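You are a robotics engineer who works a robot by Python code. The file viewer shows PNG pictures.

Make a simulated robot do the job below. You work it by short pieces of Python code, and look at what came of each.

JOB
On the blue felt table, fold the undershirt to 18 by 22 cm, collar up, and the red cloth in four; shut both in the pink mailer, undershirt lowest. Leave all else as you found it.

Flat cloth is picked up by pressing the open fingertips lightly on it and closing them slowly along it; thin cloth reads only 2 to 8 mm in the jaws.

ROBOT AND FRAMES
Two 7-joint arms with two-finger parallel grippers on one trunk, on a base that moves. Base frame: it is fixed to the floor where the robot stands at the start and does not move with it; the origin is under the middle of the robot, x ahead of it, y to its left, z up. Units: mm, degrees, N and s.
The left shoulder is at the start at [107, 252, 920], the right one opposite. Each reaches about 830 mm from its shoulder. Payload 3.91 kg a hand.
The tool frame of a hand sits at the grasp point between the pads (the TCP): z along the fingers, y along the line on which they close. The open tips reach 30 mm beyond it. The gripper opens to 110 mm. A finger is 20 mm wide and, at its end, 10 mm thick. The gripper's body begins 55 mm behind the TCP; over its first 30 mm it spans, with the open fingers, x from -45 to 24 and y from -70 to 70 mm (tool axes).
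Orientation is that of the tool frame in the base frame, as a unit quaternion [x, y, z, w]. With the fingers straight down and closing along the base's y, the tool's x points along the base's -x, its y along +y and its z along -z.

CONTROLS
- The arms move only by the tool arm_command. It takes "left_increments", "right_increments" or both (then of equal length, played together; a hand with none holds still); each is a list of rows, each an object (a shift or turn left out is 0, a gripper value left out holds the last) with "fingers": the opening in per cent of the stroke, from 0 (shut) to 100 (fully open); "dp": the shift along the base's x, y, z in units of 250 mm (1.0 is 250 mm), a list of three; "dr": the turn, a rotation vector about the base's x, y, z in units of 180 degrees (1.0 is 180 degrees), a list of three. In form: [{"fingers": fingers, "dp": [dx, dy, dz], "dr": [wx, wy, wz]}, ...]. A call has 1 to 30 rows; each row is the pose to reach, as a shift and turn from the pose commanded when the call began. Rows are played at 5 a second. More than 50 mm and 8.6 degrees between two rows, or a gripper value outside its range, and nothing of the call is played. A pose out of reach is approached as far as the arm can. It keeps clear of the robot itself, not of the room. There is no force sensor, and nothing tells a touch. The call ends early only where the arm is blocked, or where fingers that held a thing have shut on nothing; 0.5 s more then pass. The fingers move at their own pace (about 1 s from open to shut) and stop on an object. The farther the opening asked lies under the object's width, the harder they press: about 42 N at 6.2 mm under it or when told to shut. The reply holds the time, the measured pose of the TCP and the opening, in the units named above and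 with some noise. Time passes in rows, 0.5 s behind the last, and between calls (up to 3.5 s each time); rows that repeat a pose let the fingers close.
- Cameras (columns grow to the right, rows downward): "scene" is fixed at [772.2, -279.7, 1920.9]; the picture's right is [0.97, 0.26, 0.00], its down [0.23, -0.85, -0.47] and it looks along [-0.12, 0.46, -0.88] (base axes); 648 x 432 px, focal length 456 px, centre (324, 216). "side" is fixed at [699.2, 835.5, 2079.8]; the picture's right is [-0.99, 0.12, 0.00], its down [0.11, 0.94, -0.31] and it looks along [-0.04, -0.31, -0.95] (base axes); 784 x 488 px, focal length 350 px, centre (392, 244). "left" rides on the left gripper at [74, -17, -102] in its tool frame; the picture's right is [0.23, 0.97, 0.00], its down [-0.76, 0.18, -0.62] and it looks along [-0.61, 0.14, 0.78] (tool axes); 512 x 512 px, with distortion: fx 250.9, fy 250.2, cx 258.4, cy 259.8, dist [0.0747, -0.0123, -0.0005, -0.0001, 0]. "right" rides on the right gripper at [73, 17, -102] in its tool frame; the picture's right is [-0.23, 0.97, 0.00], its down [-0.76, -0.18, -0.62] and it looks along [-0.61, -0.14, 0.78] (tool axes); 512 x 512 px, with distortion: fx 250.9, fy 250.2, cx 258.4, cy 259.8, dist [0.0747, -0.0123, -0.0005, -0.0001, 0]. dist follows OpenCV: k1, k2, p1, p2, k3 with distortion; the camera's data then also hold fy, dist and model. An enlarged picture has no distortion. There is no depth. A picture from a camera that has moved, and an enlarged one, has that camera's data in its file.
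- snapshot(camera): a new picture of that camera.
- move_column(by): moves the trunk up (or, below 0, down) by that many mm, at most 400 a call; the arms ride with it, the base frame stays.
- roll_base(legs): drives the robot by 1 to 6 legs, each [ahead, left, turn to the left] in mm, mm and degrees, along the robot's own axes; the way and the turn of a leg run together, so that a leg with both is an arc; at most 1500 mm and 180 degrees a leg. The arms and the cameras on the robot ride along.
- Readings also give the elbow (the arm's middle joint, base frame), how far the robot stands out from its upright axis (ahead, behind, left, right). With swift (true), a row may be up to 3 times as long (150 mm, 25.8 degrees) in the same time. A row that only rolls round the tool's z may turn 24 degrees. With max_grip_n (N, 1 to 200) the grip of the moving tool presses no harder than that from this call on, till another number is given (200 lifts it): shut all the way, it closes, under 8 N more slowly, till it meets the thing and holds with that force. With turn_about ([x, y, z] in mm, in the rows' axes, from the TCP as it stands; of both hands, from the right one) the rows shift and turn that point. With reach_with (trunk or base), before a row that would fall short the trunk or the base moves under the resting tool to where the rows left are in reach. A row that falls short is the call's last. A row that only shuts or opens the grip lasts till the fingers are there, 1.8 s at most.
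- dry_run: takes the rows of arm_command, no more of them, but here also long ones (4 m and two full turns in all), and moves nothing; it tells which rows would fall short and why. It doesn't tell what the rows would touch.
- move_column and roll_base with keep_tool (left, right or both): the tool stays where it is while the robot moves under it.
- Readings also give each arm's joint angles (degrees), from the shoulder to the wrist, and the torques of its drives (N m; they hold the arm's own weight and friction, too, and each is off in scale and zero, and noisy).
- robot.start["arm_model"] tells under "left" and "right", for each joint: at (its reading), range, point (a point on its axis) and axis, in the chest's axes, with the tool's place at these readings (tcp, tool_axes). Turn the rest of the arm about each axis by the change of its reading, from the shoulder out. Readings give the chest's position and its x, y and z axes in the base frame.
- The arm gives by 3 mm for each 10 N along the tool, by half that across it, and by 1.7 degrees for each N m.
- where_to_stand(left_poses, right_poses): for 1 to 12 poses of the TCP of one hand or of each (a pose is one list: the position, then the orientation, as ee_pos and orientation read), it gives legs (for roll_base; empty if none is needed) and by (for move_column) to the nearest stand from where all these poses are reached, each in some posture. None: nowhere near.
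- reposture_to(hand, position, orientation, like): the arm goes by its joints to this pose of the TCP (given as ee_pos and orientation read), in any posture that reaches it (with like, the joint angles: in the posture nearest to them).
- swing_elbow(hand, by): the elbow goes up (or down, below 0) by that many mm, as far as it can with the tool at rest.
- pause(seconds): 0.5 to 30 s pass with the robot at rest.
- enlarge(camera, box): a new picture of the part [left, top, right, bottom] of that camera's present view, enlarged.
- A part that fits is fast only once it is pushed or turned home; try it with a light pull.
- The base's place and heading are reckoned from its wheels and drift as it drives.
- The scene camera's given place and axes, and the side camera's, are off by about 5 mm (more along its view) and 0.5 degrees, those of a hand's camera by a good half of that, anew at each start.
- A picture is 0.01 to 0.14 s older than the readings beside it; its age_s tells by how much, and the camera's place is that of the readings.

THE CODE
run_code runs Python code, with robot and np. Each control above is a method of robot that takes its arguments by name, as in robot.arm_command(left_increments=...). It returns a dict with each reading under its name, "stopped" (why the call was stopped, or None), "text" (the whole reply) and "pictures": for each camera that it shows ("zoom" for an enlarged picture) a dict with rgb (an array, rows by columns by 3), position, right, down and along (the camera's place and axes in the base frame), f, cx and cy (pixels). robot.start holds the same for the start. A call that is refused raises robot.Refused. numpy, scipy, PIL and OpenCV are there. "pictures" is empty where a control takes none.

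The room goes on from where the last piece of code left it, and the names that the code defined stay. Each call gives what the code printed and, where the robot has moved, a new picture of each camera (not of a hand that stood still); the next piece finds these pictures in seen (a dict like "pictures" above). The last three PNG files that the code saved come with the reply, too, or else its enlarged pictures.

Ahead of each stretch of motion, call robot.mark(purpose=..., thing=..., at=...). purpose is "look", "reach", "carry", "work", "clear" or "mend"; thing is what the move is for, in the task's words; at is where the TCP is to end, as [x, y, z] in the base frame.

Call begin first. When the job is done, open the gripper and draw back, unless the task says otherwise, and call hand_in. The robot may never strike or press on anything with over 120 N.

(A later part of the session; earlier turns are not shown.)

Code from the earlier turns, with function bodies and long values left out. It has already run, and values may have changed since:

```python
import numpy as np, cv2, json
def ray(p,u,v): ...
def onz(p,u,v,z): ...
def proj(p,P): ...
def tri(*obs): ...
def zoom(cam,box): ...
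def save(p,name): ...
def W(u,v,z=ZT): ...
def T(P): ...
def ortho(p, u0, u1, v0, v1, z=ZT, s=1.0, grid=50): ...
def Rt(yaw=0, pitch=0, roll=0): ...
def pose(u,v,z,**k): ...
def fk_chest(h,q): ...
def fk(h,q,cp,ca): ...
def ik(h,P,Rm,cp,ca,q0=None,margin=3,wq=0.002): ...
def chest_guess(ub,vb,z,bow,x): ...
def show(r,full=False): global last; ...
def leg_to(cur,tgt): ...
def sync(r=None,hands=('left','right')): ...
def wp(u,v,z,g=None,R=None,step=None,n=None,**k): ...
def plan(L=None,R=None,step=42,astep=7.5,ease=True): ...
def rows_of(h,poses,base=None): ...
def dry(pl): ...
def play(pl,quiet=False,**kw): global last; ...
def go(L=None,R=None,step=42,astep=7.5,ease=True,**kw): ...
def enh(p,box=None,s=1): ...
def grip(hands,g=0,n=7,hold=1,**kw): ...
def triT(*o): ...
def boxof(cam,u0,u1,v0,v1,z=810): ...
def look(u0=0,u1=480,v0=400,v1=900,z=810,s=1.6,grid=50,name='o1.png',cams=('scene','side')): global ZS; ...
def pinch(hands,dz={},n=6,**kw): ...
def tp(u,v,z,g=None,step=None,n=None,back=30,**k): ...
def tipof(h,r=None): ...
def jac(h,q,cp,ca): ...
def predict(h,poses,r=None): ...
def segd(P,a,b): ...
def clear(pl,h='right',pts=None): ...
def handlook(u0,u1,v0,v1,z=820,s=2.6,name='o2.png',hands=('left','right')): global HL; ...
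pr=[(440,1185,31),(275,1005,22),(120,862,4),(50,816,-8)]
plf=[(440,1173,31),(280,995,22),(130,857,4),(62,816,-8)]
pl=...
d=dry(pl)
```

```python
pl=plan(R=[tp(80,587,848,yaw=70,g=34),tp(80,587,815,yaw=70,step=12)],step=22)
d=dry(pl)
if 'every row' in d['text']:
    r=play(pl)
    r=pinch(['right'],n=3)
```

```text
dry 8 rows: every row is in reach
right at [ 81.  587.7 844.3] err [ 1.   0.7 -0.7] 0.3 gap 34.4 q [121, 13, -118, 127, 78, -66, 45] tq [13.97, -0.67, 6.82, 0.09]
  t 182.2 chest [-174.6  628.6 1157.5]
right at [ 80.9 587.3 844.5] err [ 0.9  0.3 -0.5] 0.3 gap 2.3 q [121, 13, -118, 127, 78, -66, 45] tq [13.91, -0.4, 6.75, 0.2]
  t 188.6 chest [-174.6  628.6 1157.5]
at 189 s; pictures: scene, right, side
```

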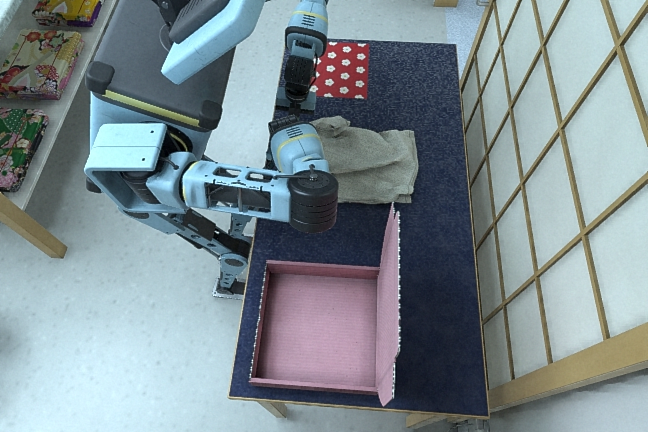

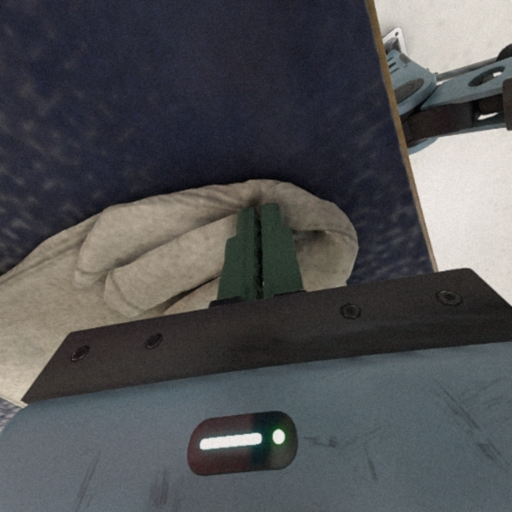

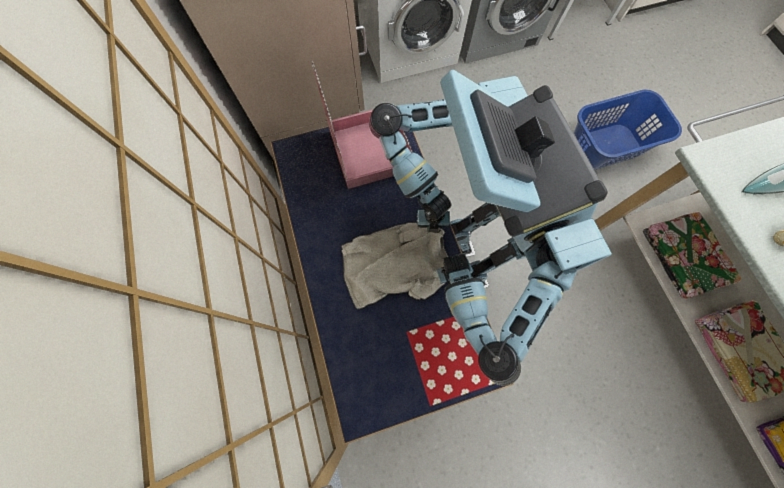

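```python
pl=plan(L=[tp(85,785,880,roll=-3,yaw=-90,pitch=-3),tp(230,790,1060,roll=-3,yaw=-90,pitch=14),tp(410,790,1205,roll=-3,yaw=-90,pitch=27)],
        R=[tp(92,570,880,roll=2,yaw=62,pitch=0),tp(230,559,1060,roll=3,yaw=45,pitch=14),tp(410,558,1205,roll=3,yaw=45,pitch=27)],step=30)
clear(pl); d=dry(pl)
if 'every row' in d['text']:
    robot.mark(purpose='mend',thing='undershirt',at=list(W(396,790,1232)))
    r=play(pl)
    f3=zoom('side',[305,180,405,320]); f4=zoom('scene',[360,80,470,215])
```

```text
right forearm/hand clearance min 101 140 end q [148.0, 15.0, -98.0, 70.0, 99.0, -84.0, 10.0] elbow [ 120.2  316.9 1323.6]
dry 19 rows: every row is in reach
left at [ 396.9  792.  1230.8] err [ 0.5  0.6 -0.9] 0.3 gap 1.7 q [145, 29, -92, 78, 94, -88, -39] tq [20.39, 1.06, 4.64, -2.25]
right at [ 397.5  556.9 1231.5] err [ 1.1  0.3 -0.2] 0.3 gap 2.3 q [148, 15, -97, 70, 99, -84, 10] tq [18.88, 1.13, 6.76, -4.13]
  t 192.9 chest [-174.7  628.5 1158.1]
at 193 s; pictures: scene, right, left, side, 213_zoom.png, 214_zoom.png
```

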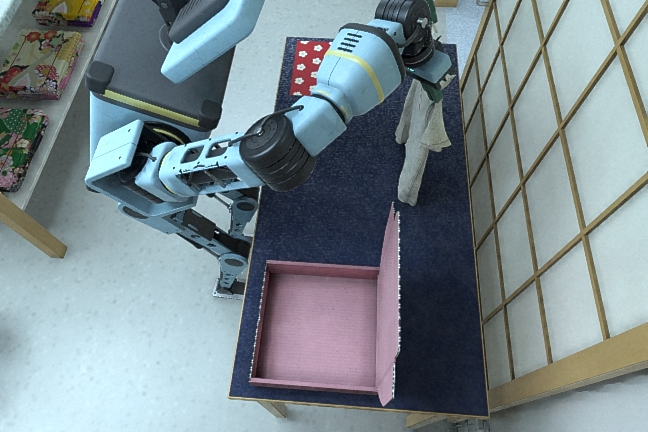

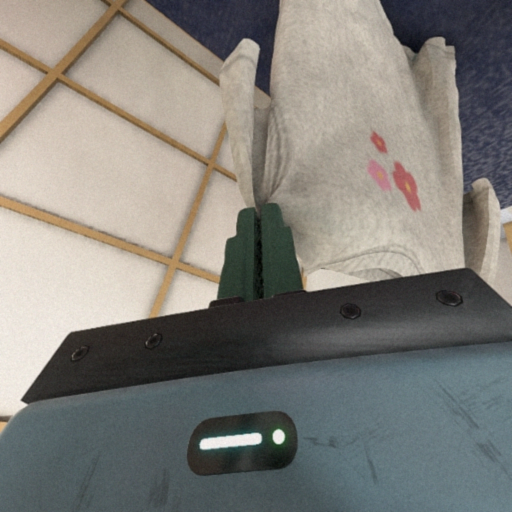

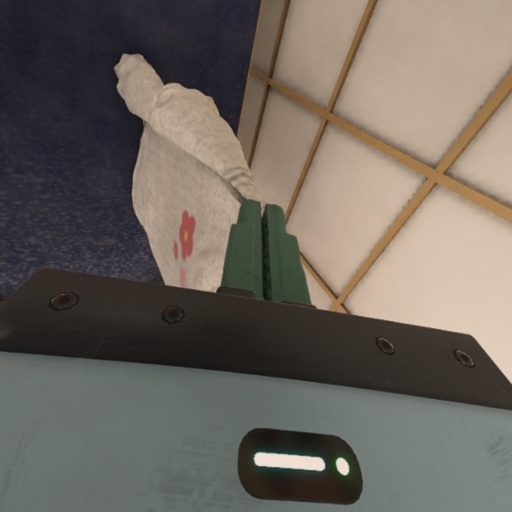

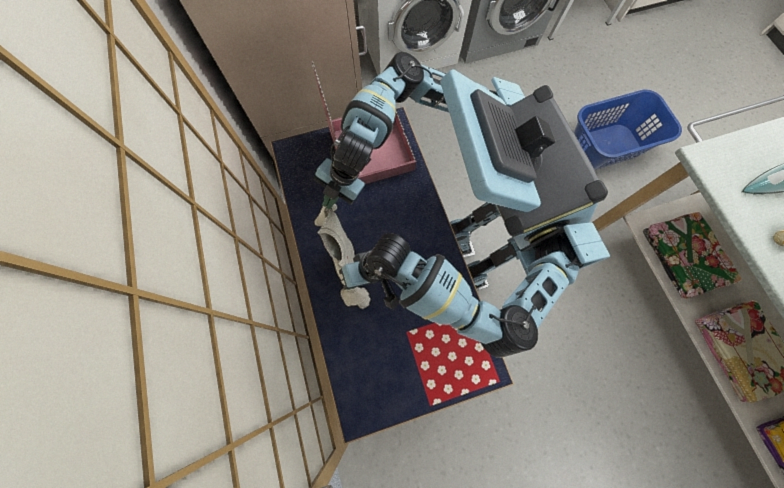

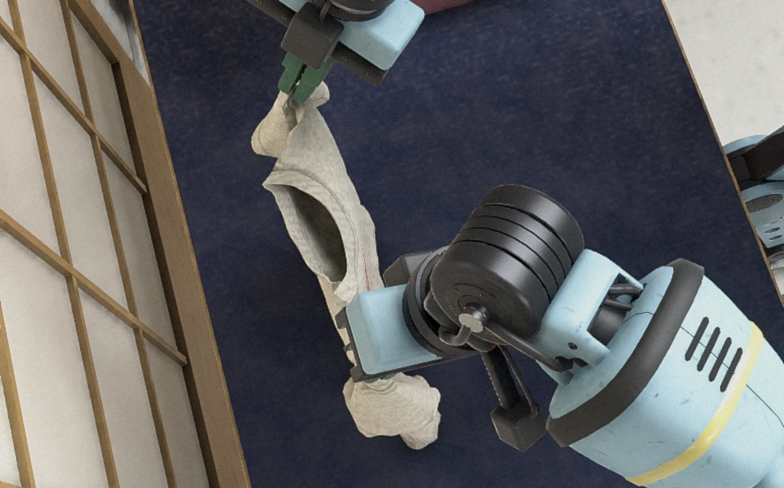

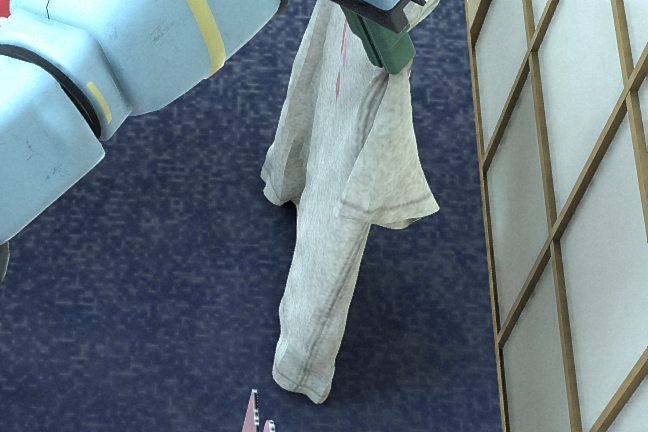

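```python
pr=[(445,1203,30),(430,1168,30),(272,995,22),(130,860,5),(70,815,-6)]
dv=[22,22,8,0,-3]
pl=plan(L=[tp(u,795+a,z,roll=-3,yaw=-90,pitch=p) for (u,z,p),a in zip(pr,dv)],R=[tp(u,557+a,z,roll=3,yaw=45,pitch=p) for (u,z,p),a in zip(pr,dv)],step=28)
clear(pl); d=dry(pl)
if 'every row' in d['text']:
    robot.mark(purpose='mend',thing='undershirt',at=list(W(73,793,845)))
    r=play(pl); look(0,480,420,920)
```

```text
right forearm/hand clearance min 113 135 end q [119.0, 23.0, -118.0, 131.0, 80.0, -63.0, 62.0] elbow [ 157.1  266.4 1155.8]
dry 22 rows: every row is in reach
left at [ 73.8 793.9 844.4] err [ 0.7  0.3 -0.4] 0.2 gap 1.7 q [114, 46, -115, 138, 75, -70, 4] tq [13.65, 1.47, 2.95, 1.55]
right at [ 73.8 552.3 844.2] err [ 0.7 -0.1 -0.6] 0.2 gap 2.3 q [119, 24, -118, 131, 80, -63, 62] tq [13.31, -1.11, 6.36, 0.85]
  t 199.9 chest [-174.3  628.3 1157.5]
at 200 s; pictures: scene, right, left, side, o1.png
```

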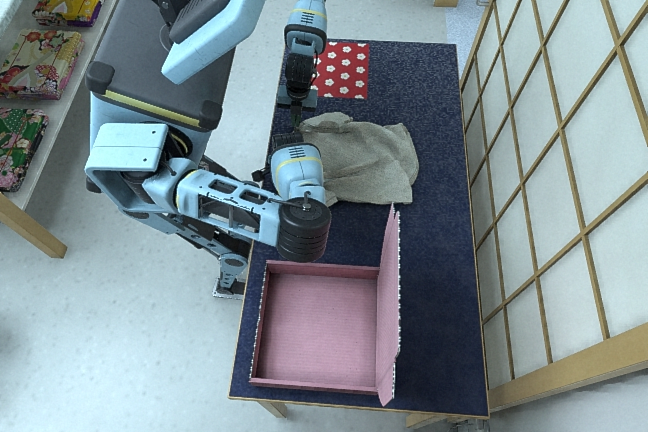

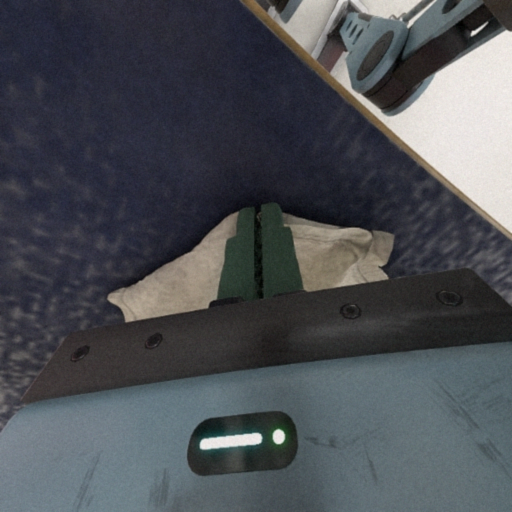

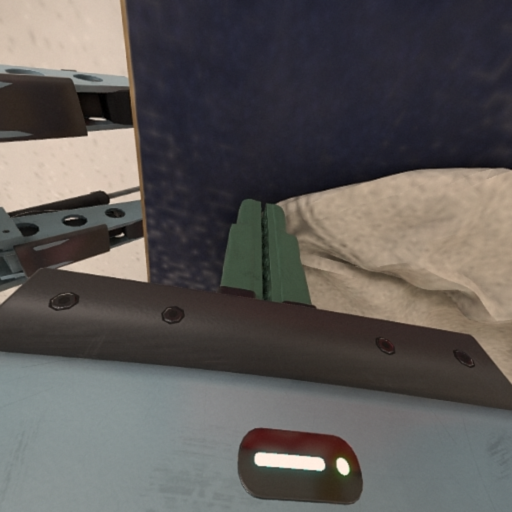

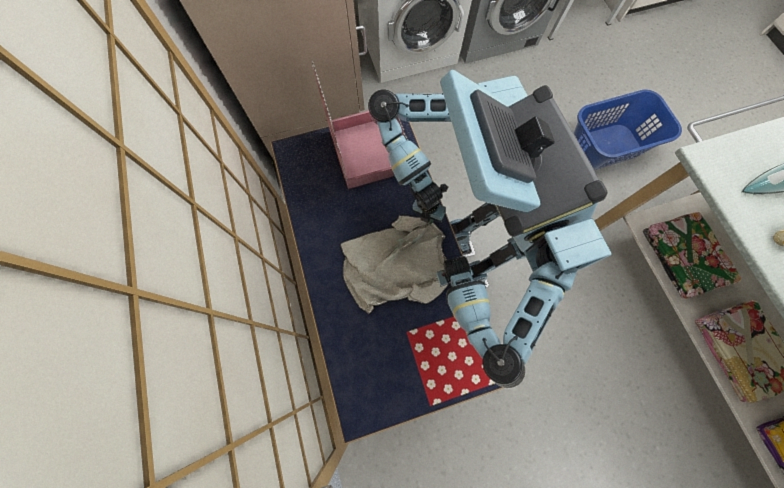

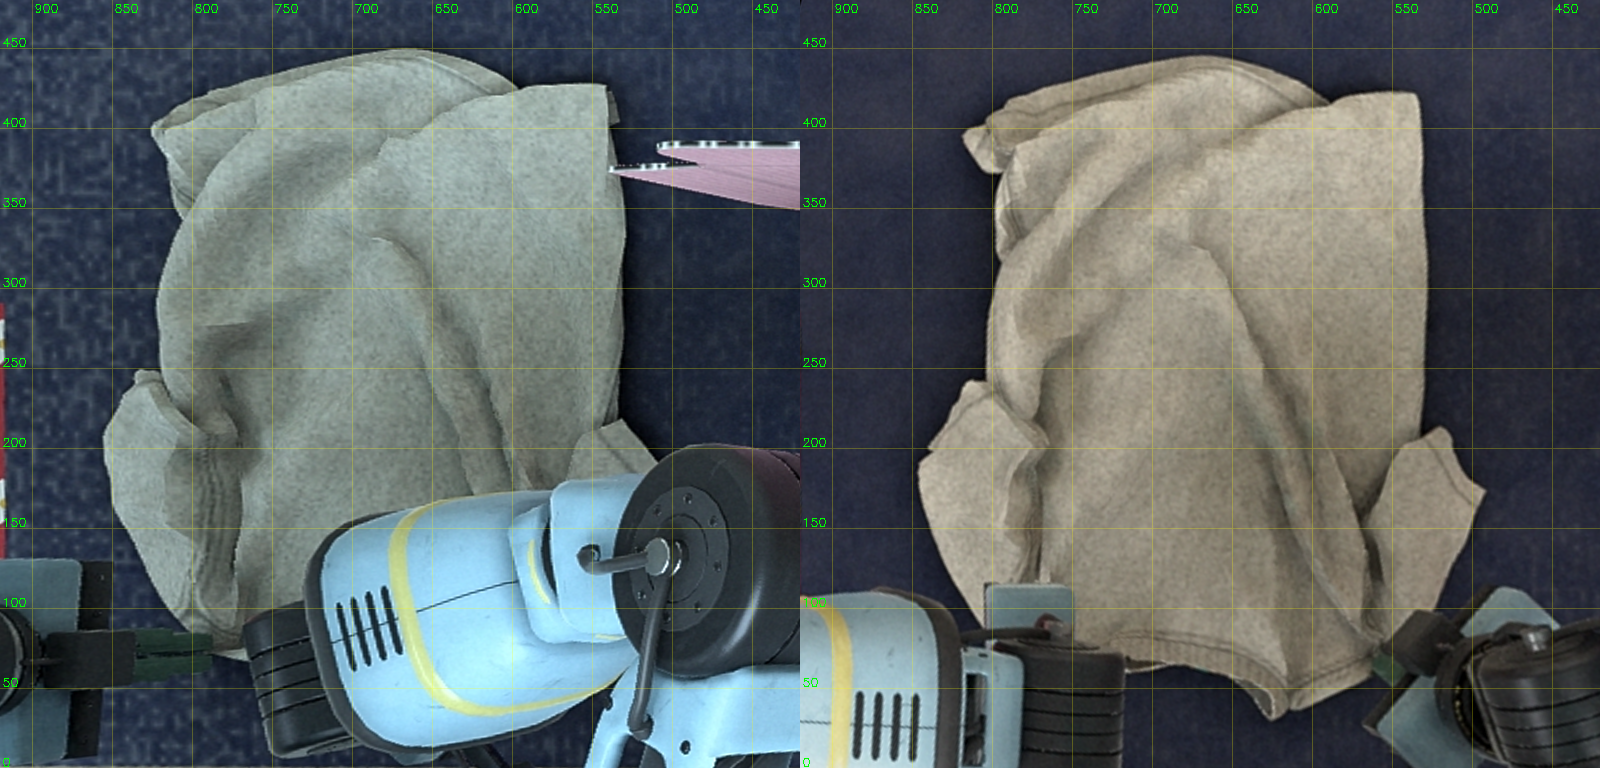

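```python
pl=plan(L=[tp(70,792,817,roll=-3,yaw=-90,pitch=-6,g=18,n=2.5),tp(70,796,862,roll=-3,yaw=-85,pitch=-4,g=26),tp(205,830,890,yaw=-50,g=38)],
        R=[tp(70,554,817,roll=3,yaw=45,pitch=-6,g=18,n=2.5),tp(70,550,862,roll=3,yaw=45,pitch=-4,g=26),tp(182,508,890,yaw=45,g=38)],step=28)
clear(pl); d=dry(pl)
if 'every row' in d['text']:
    robot.mark(purpose='reach',thing='undershirt',at=list(W(205,830,835)))
    r=play(pl); look(0,480,420,920)
    HL={k:robot.snapshot(camera=k)['pictures'][k] for k in ('left','right')}
    save(np.hstack([ortho(HL['left'],80,300,720,900,z=815,s=3.5,grid=20),ortho(HL['right'],80,300,450,630,z=815,s=3.5,grid=20)]),'o2.png')
```

```text
right forearm/hand clearance min 112 137 end q [130.0, 32.0, -114.0, 121.0, 93.0, -70.0, 41.0] elbow [ 131.1  221.2 1212.2]
dry 11 rows: every row is in reach
left at [205.6 830.4 919.8] err [ 0.6  0.4 -0.2] 0.2 gap 38.2 q [124, 48, -106, 121, 89, -78, 23] tq [15.54, 0.27, 4.6, -0.46]
right at [183.2 508.  919.6] err [ 1.2  0.  -0.4] 0.3 gap 36.5 q [131, 32, -114, 121, 93, -70, 40] tq [14.81, -0.94, 7.31, -1.31]
  t 203.5 chest [-174.3  628.4 1156.4]
at 203 s; pictures: scene, right, left, side, o1.png, o2.png
```

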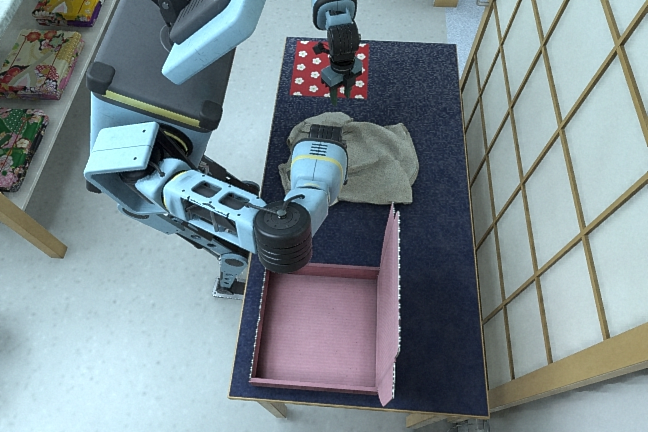

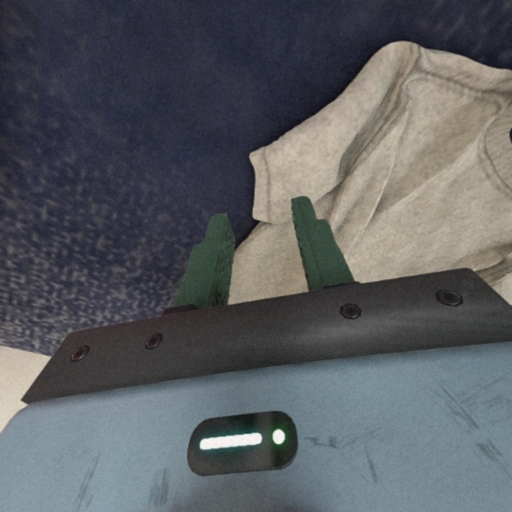

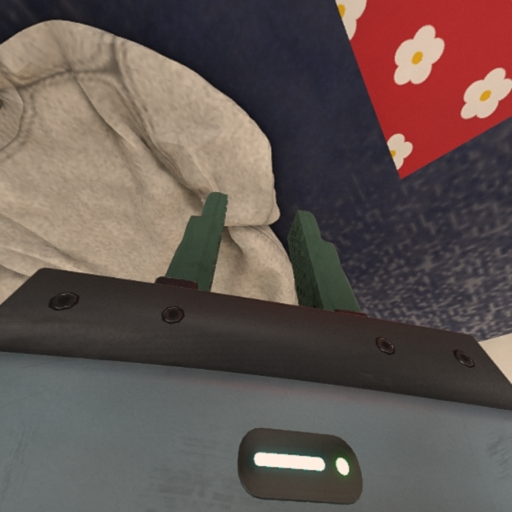

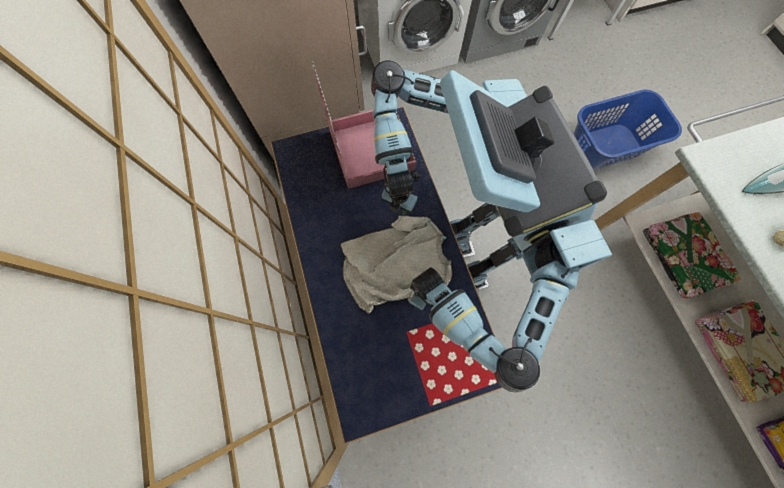

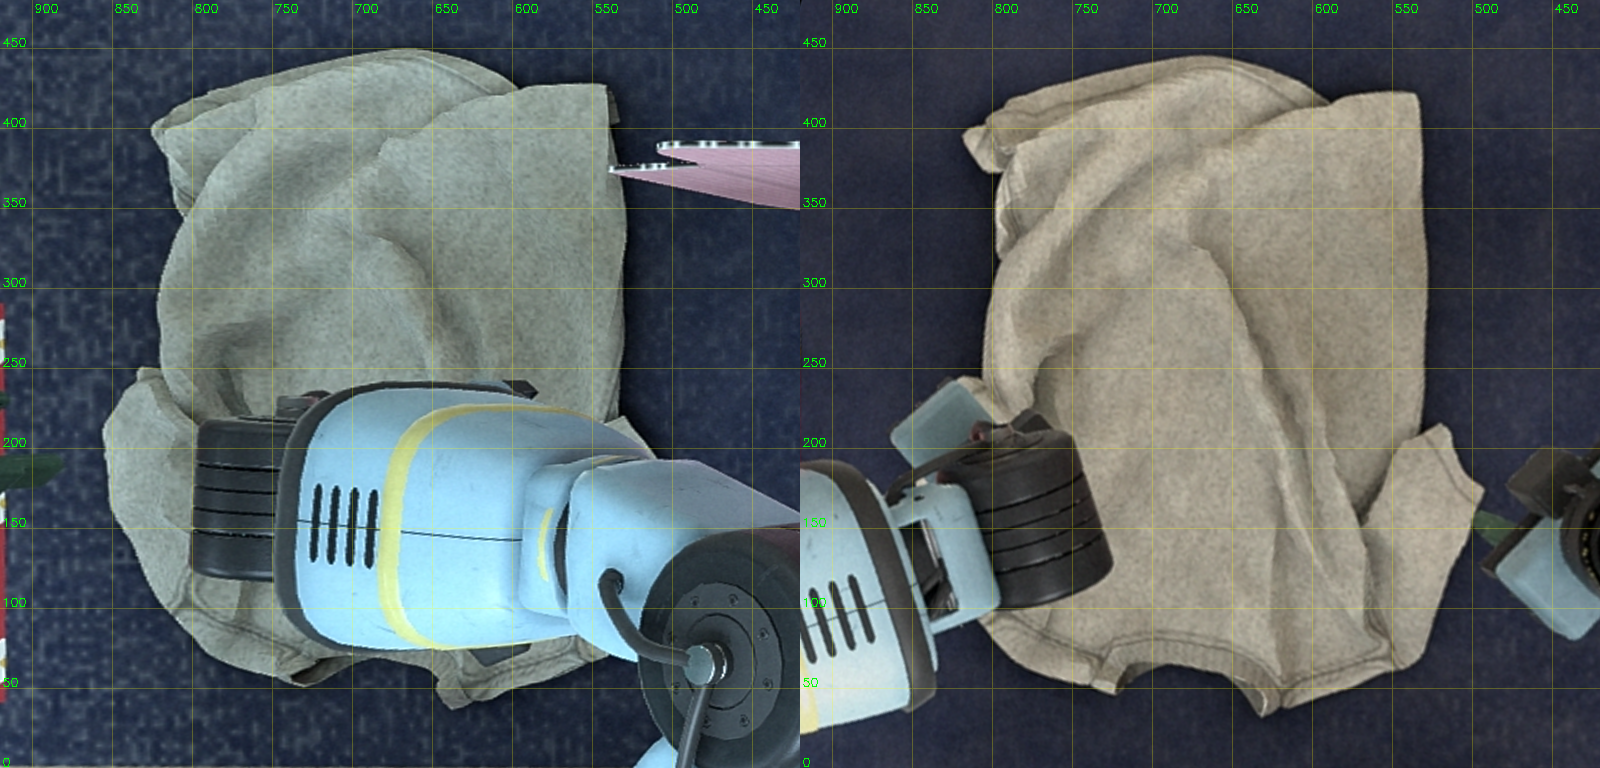

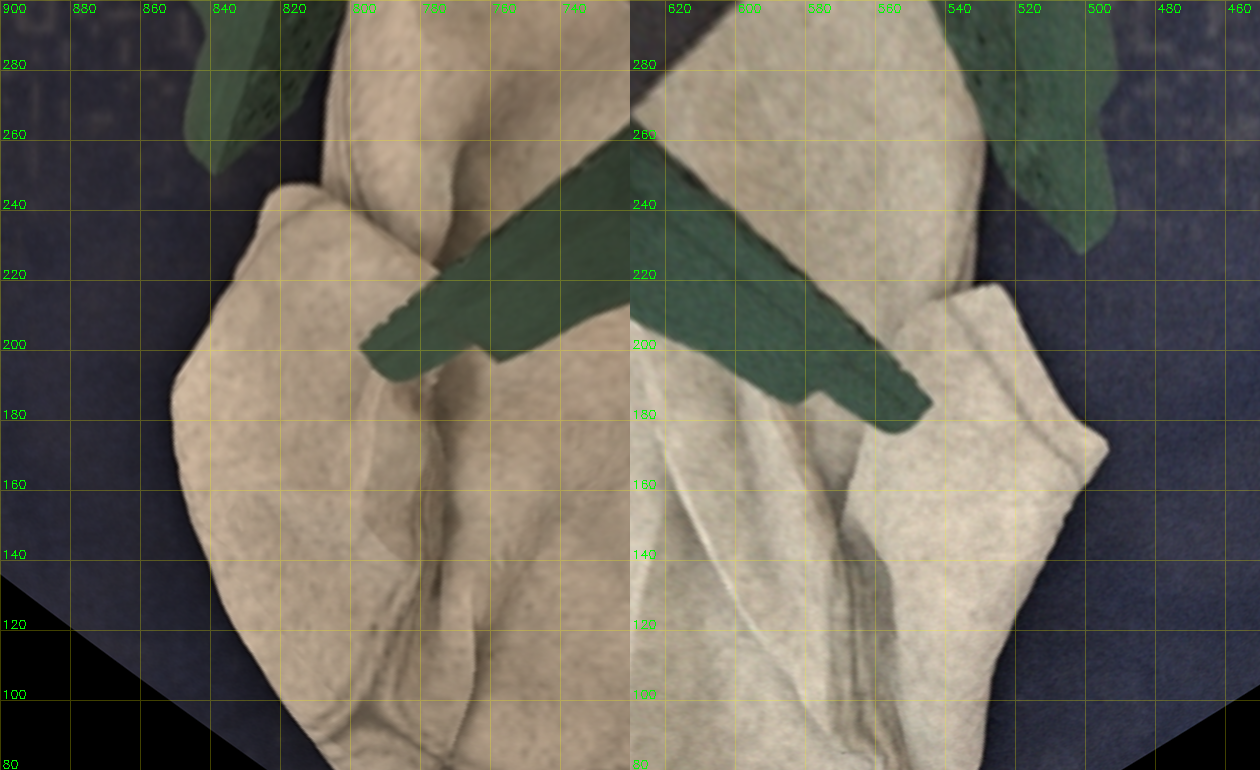

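```python
pl=plan(L=[tp(202,834,822,yaw=-30,g=32),tp(202,834,804,yaw=-30,step=7)],R=[tp(179,509,822,yaw=34,g=32),tp(179,509,803.5,yaw=34,step=7)],step=24)
d=dry(pl)
if 'every row' in d['text']:
    r=play(pl)
    robot.mark(purpose='work',thing='undershirt',at=list(W(175,875,860)))
    r=pinch(['left','right'],n=3)
    if min(r['left_finger_gap'],r['right_finger_gap'])>1.5:
        r=go(L=[tp(192,850,828,yaw=-28),tp(172,882,830,yaw=-25)],R=[tp(172,495,828,yaw=32),tp(155,466,830,yaw=28)],step=16)
        look(0,480,420,920)
```

```text
dry 7 rows: every row is in reach
left at [202.5 834.7 835.9] err [0.5 0.7 1.9] 0.1 gap 33.2 q [114, 47, -111, 118, 78, -71, 44] tq [14.01, 1.79, 3.2, 0.24]
right at [179.7 509.6 835.1] err [0.7 0.6 1.6] 0.2 gap 31.5 q [121, 29, -120, 117, 81, -64, 55] tq [13.78, -0.53, 6.06, -0.6]
  t 205.1 chest [-175.3  628.3 1158. ]
left at [202.3 833.9 835.7] err [ 0.3 -0.1  1.7] 0.4 gap 3.6 q [114, 47, -111, 118, 78, -71, 44] tq [13.96, 2.31, 2.49, -0.01]
right at [179.4 509.2 834.3] err [0.4 0.2 0.8] 0.5 gap 3.1 q [121, 29, -119, 118, 81, -64, 55] tq [14.8, -0.3, 6.14, -0.69]
  t 211.7 chest [-175.1  628.3 1157.8]
left at [172.2 882.3 859.2] err [ 0.2  0.3 -0.8] 0.3 gap 3.6 q [118, 58, -112, 126, 78, -73, 45] tq [13.93, 1.88, 3.84, 0.46]
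right at [155.4 466.3 859.6] err [ 0.4  0.3 -0.4] 0.3 gap 3.1 q [125, 38, -121, 127, 81, -66, 60] tq [14.75, -0.67, 6.51, -0.11]
  t 213.4 chest [-174.5  628.6 1158. ]
at 214 s; pictures: scene, right, left, side, o1.png
```

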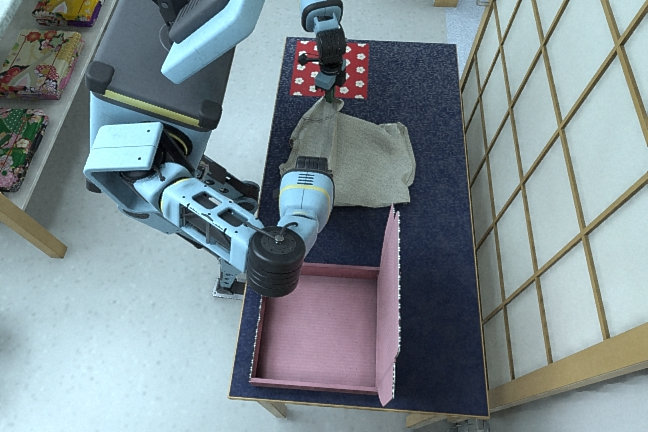

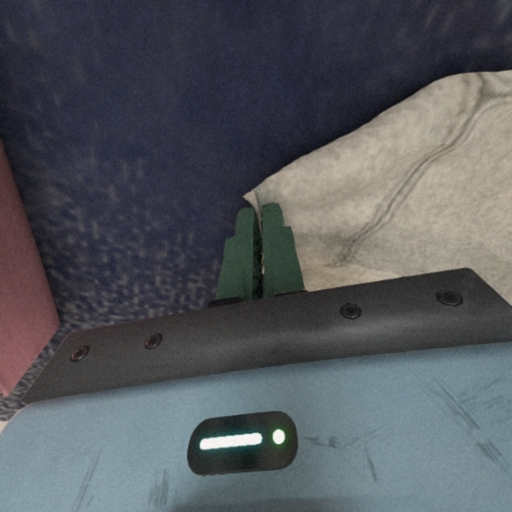

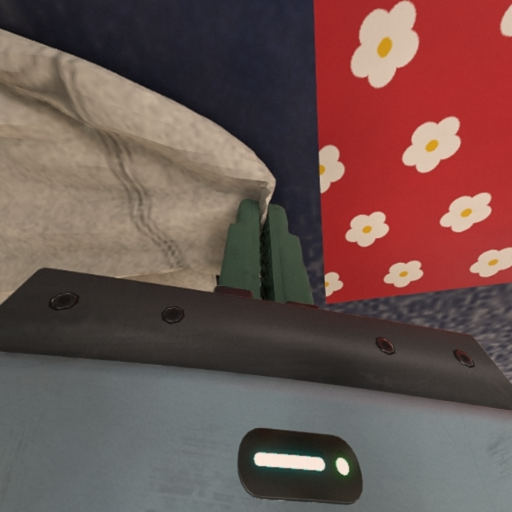

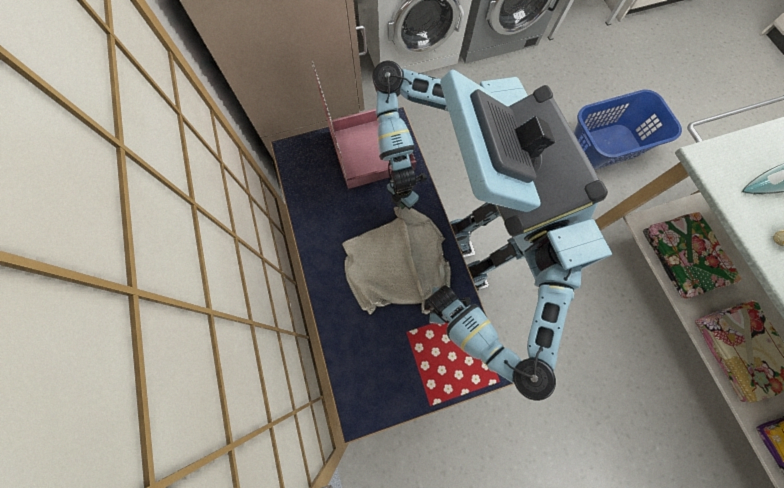

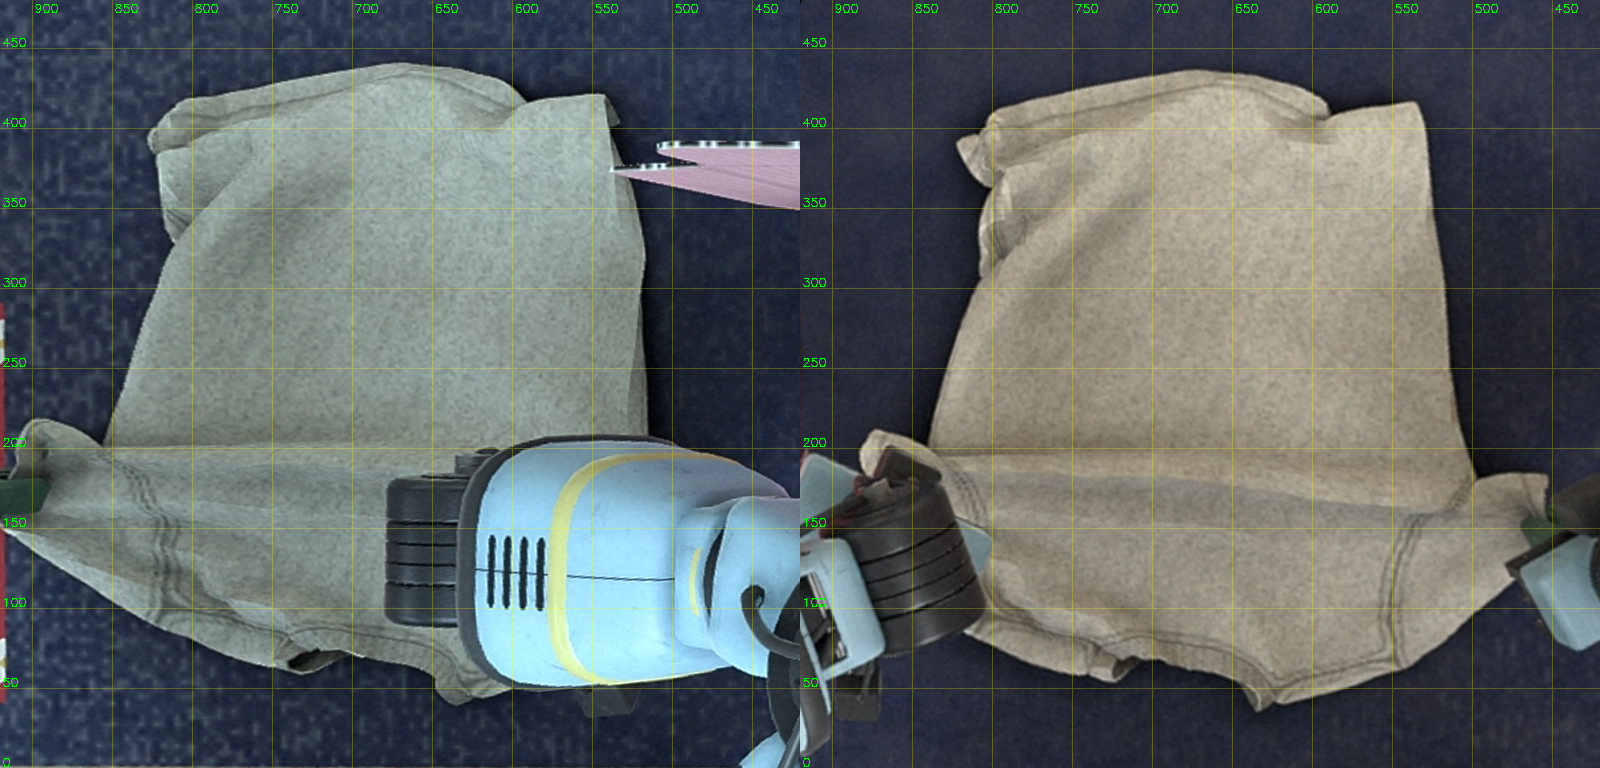

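```python
pl=plan(L=[tp(172,866,838,yaw=-25),tp(174,832,885,yaw=-15),tp(176,770,903,yaw=0,roll=6),tp(178,700,880,yaw=12,roll=14),tp(180,650,828,yaw=20,roll=20)],
        R=[tp(156,478,822,yaw=28,roll=6),tp(156,480,818,yaw=28,roll=15),tp(156,480,818,yaw=28,roll=22),None,None],step=22)
clear(pl); d=dry(pl)
if 'every row' in d['text']:
    robot.mark(purpose='work',thing='undershirt',at=list(W(180,640,856)))
    r=play(pl); look(0,480,420,920); handlook(20,300,560,860,hands=('left',),s=3)
```

```text
right forearm/hand clearance min 117 109 end q [118.0, 52.0, -119.0, 127.0, 81.0, -46.0, 46.0] elbow [  66.8  129.4 1146. ]
dry 15 rows: every row is in reach
left at [180.4 640.2 855.6] err [ 0.4  0.5 -0.6] 0.0 gap 3.4 q [116, 2, -111, 97, 90, -89, 115] tq [17.42, 1.08, 5.17, -0.72]
right at [156.9 469.1 845.6] err [ 0.9  0.3 -0.2] 0.3 gap 3.1 q [119, 52, -120, 127, 81, -46, 46] tq [12.36, -0.7, 6.98, 0.44]
  t 217.4 chest [-174.7  628.7 1158.2]
at 218 s; pictures: scene, right, left, side, o1.png, o2.png
```

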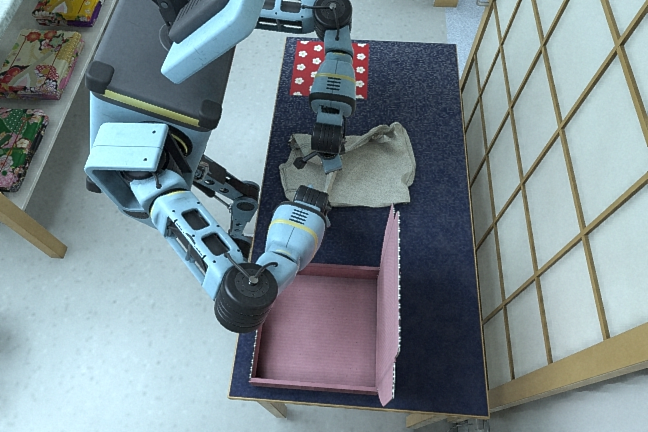

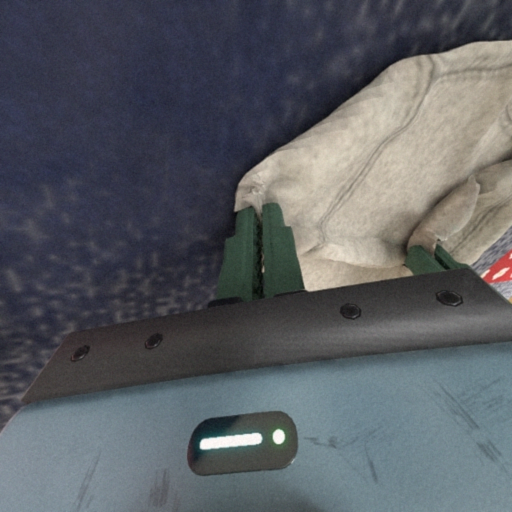

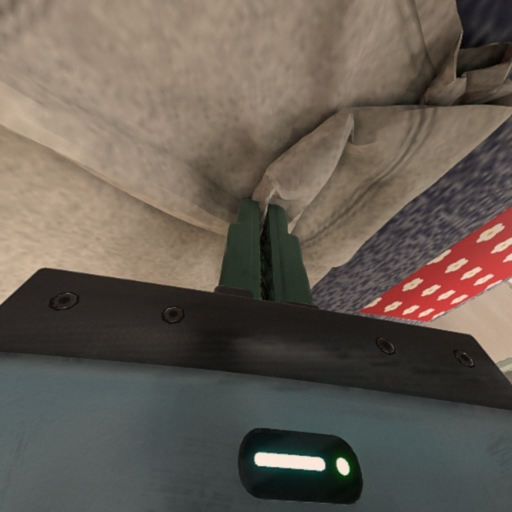

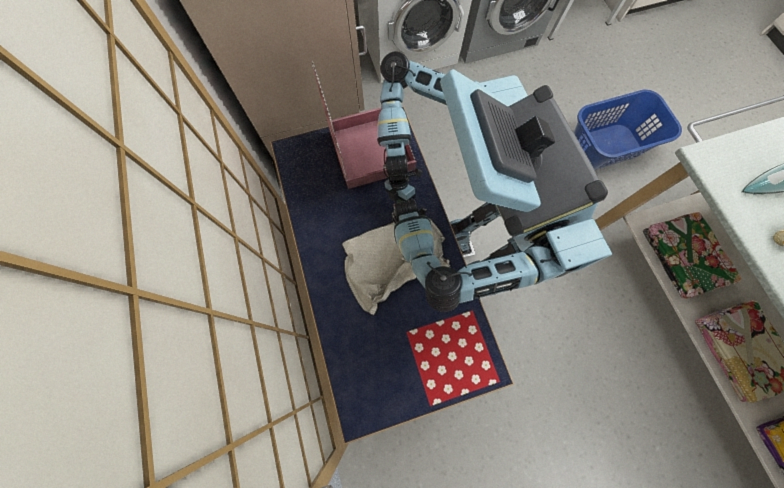

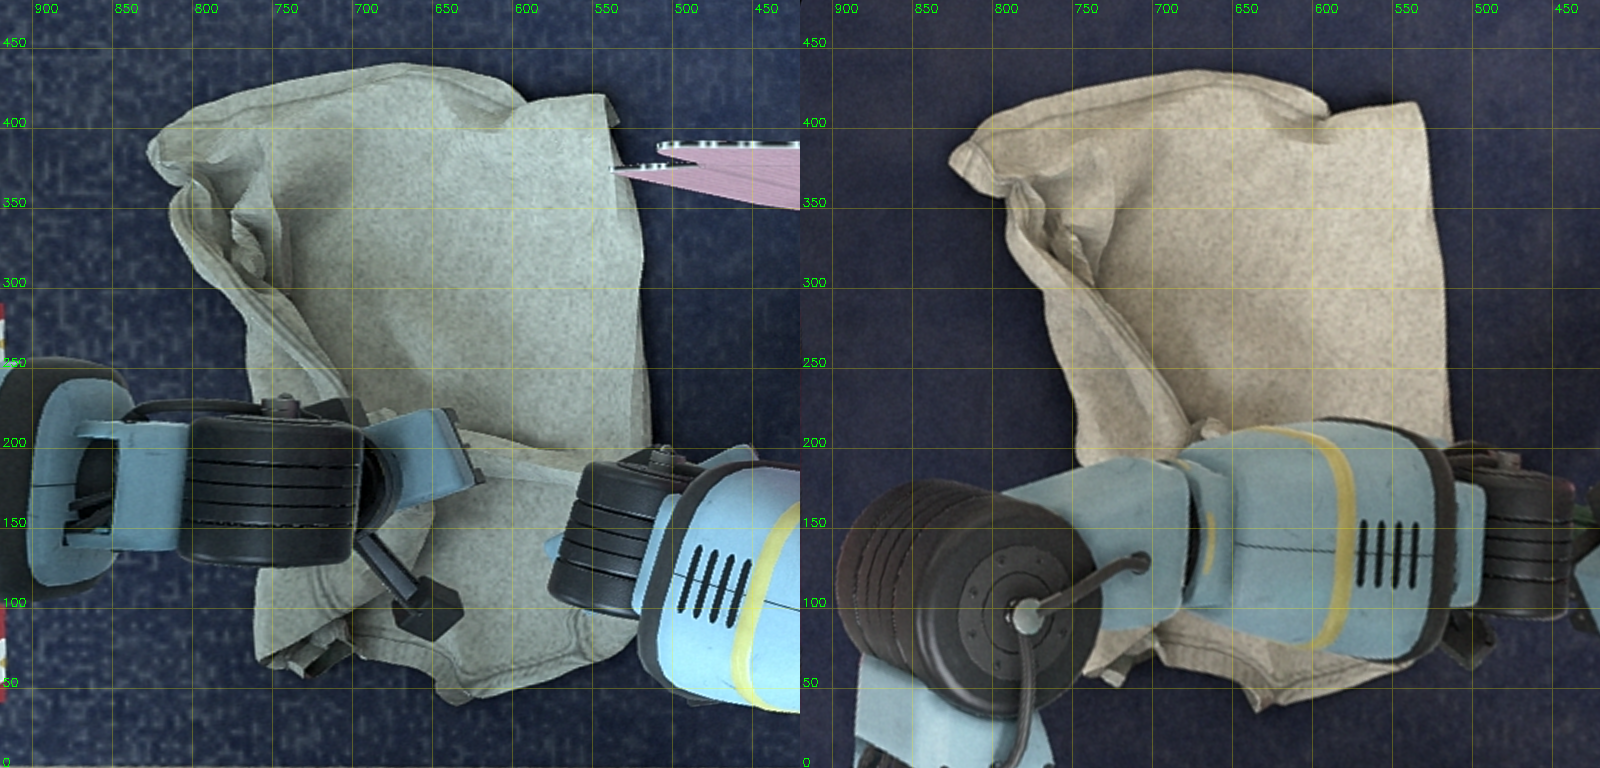

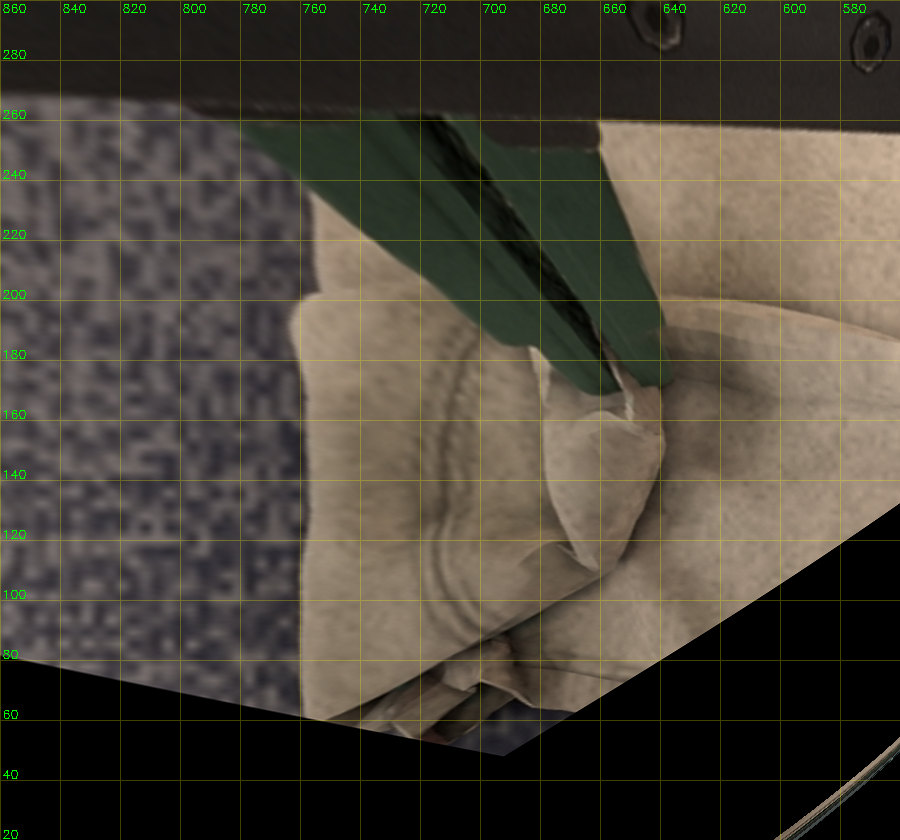

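```python
pl=plan(L=[tp(180,654,823,yaw=20,roll=20,step=8),tp(180,654,825,yaw=20,roll=20,g=16,n=2.5),tp(184,654,868,yaw=15,roll=14,g=24),tp(270,745,905,yaw=0,roll=4,g=34),tp(345,800,890,yaw=-10),tp(376,813,865,yaw=-15),None],
        R=[None,None,tp(156,484,835,yaw=26,roll=17),tp(157,520,885,yaw=16,roll=10),tp(158,585,903,yaw=0,roll=2),tp(160,650,880,yaw=-12,roll=-5),tp(162,698,836,yaw=-20,roll=-10)],step=26)
clear(pl); d=dry(pl)
if 'every row' in d['text']:
    robot.mark(purpose='work',thing='undershirt',at=list(W(162,703,865)))
    r=play(pl); look(0,480,420,920)
    HL={k:robot.snapshot(camera=k)['pictures'][k] for k in ('left','right')}
    save(np.hstack([ortho(HL['left'],240,460,700,880,z=815,s=3.2,grid=20),ortho(HL['right'],30,250,550,800,z=820,s=3.2,grid=20)]),'o2.png')
```

```text
right forearm/hand clearance min 108 109 end q [123.0, -9.0, -114.0, 91.0, 99.0, -75.0, 116.0] elbow [ 165.4  454.3 1178.4]
dry 21 rows: every row is in reach
left at [376.9 813.4 894.8] err [ 0.9  0.4 -0.2] 0.3 gap 32.5 q [115, 29, -101, 76, 93, -79, 32] tq [21.77, 1.64, 5.09, -0.61]
right at [162.3 702.9 864.5] err [ 0.3 -0.3 -1. ] 0.3 gap 2.9 q [122, -9, -113, 91, 98, -76, 116] tq [15.91, 0.99, 7.63, -1.77]
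  t 222.6 chest [-174.6  628.5 1157.9]
at 223 s; pictures: scene, right, left, side, o1.png, o2.png
```

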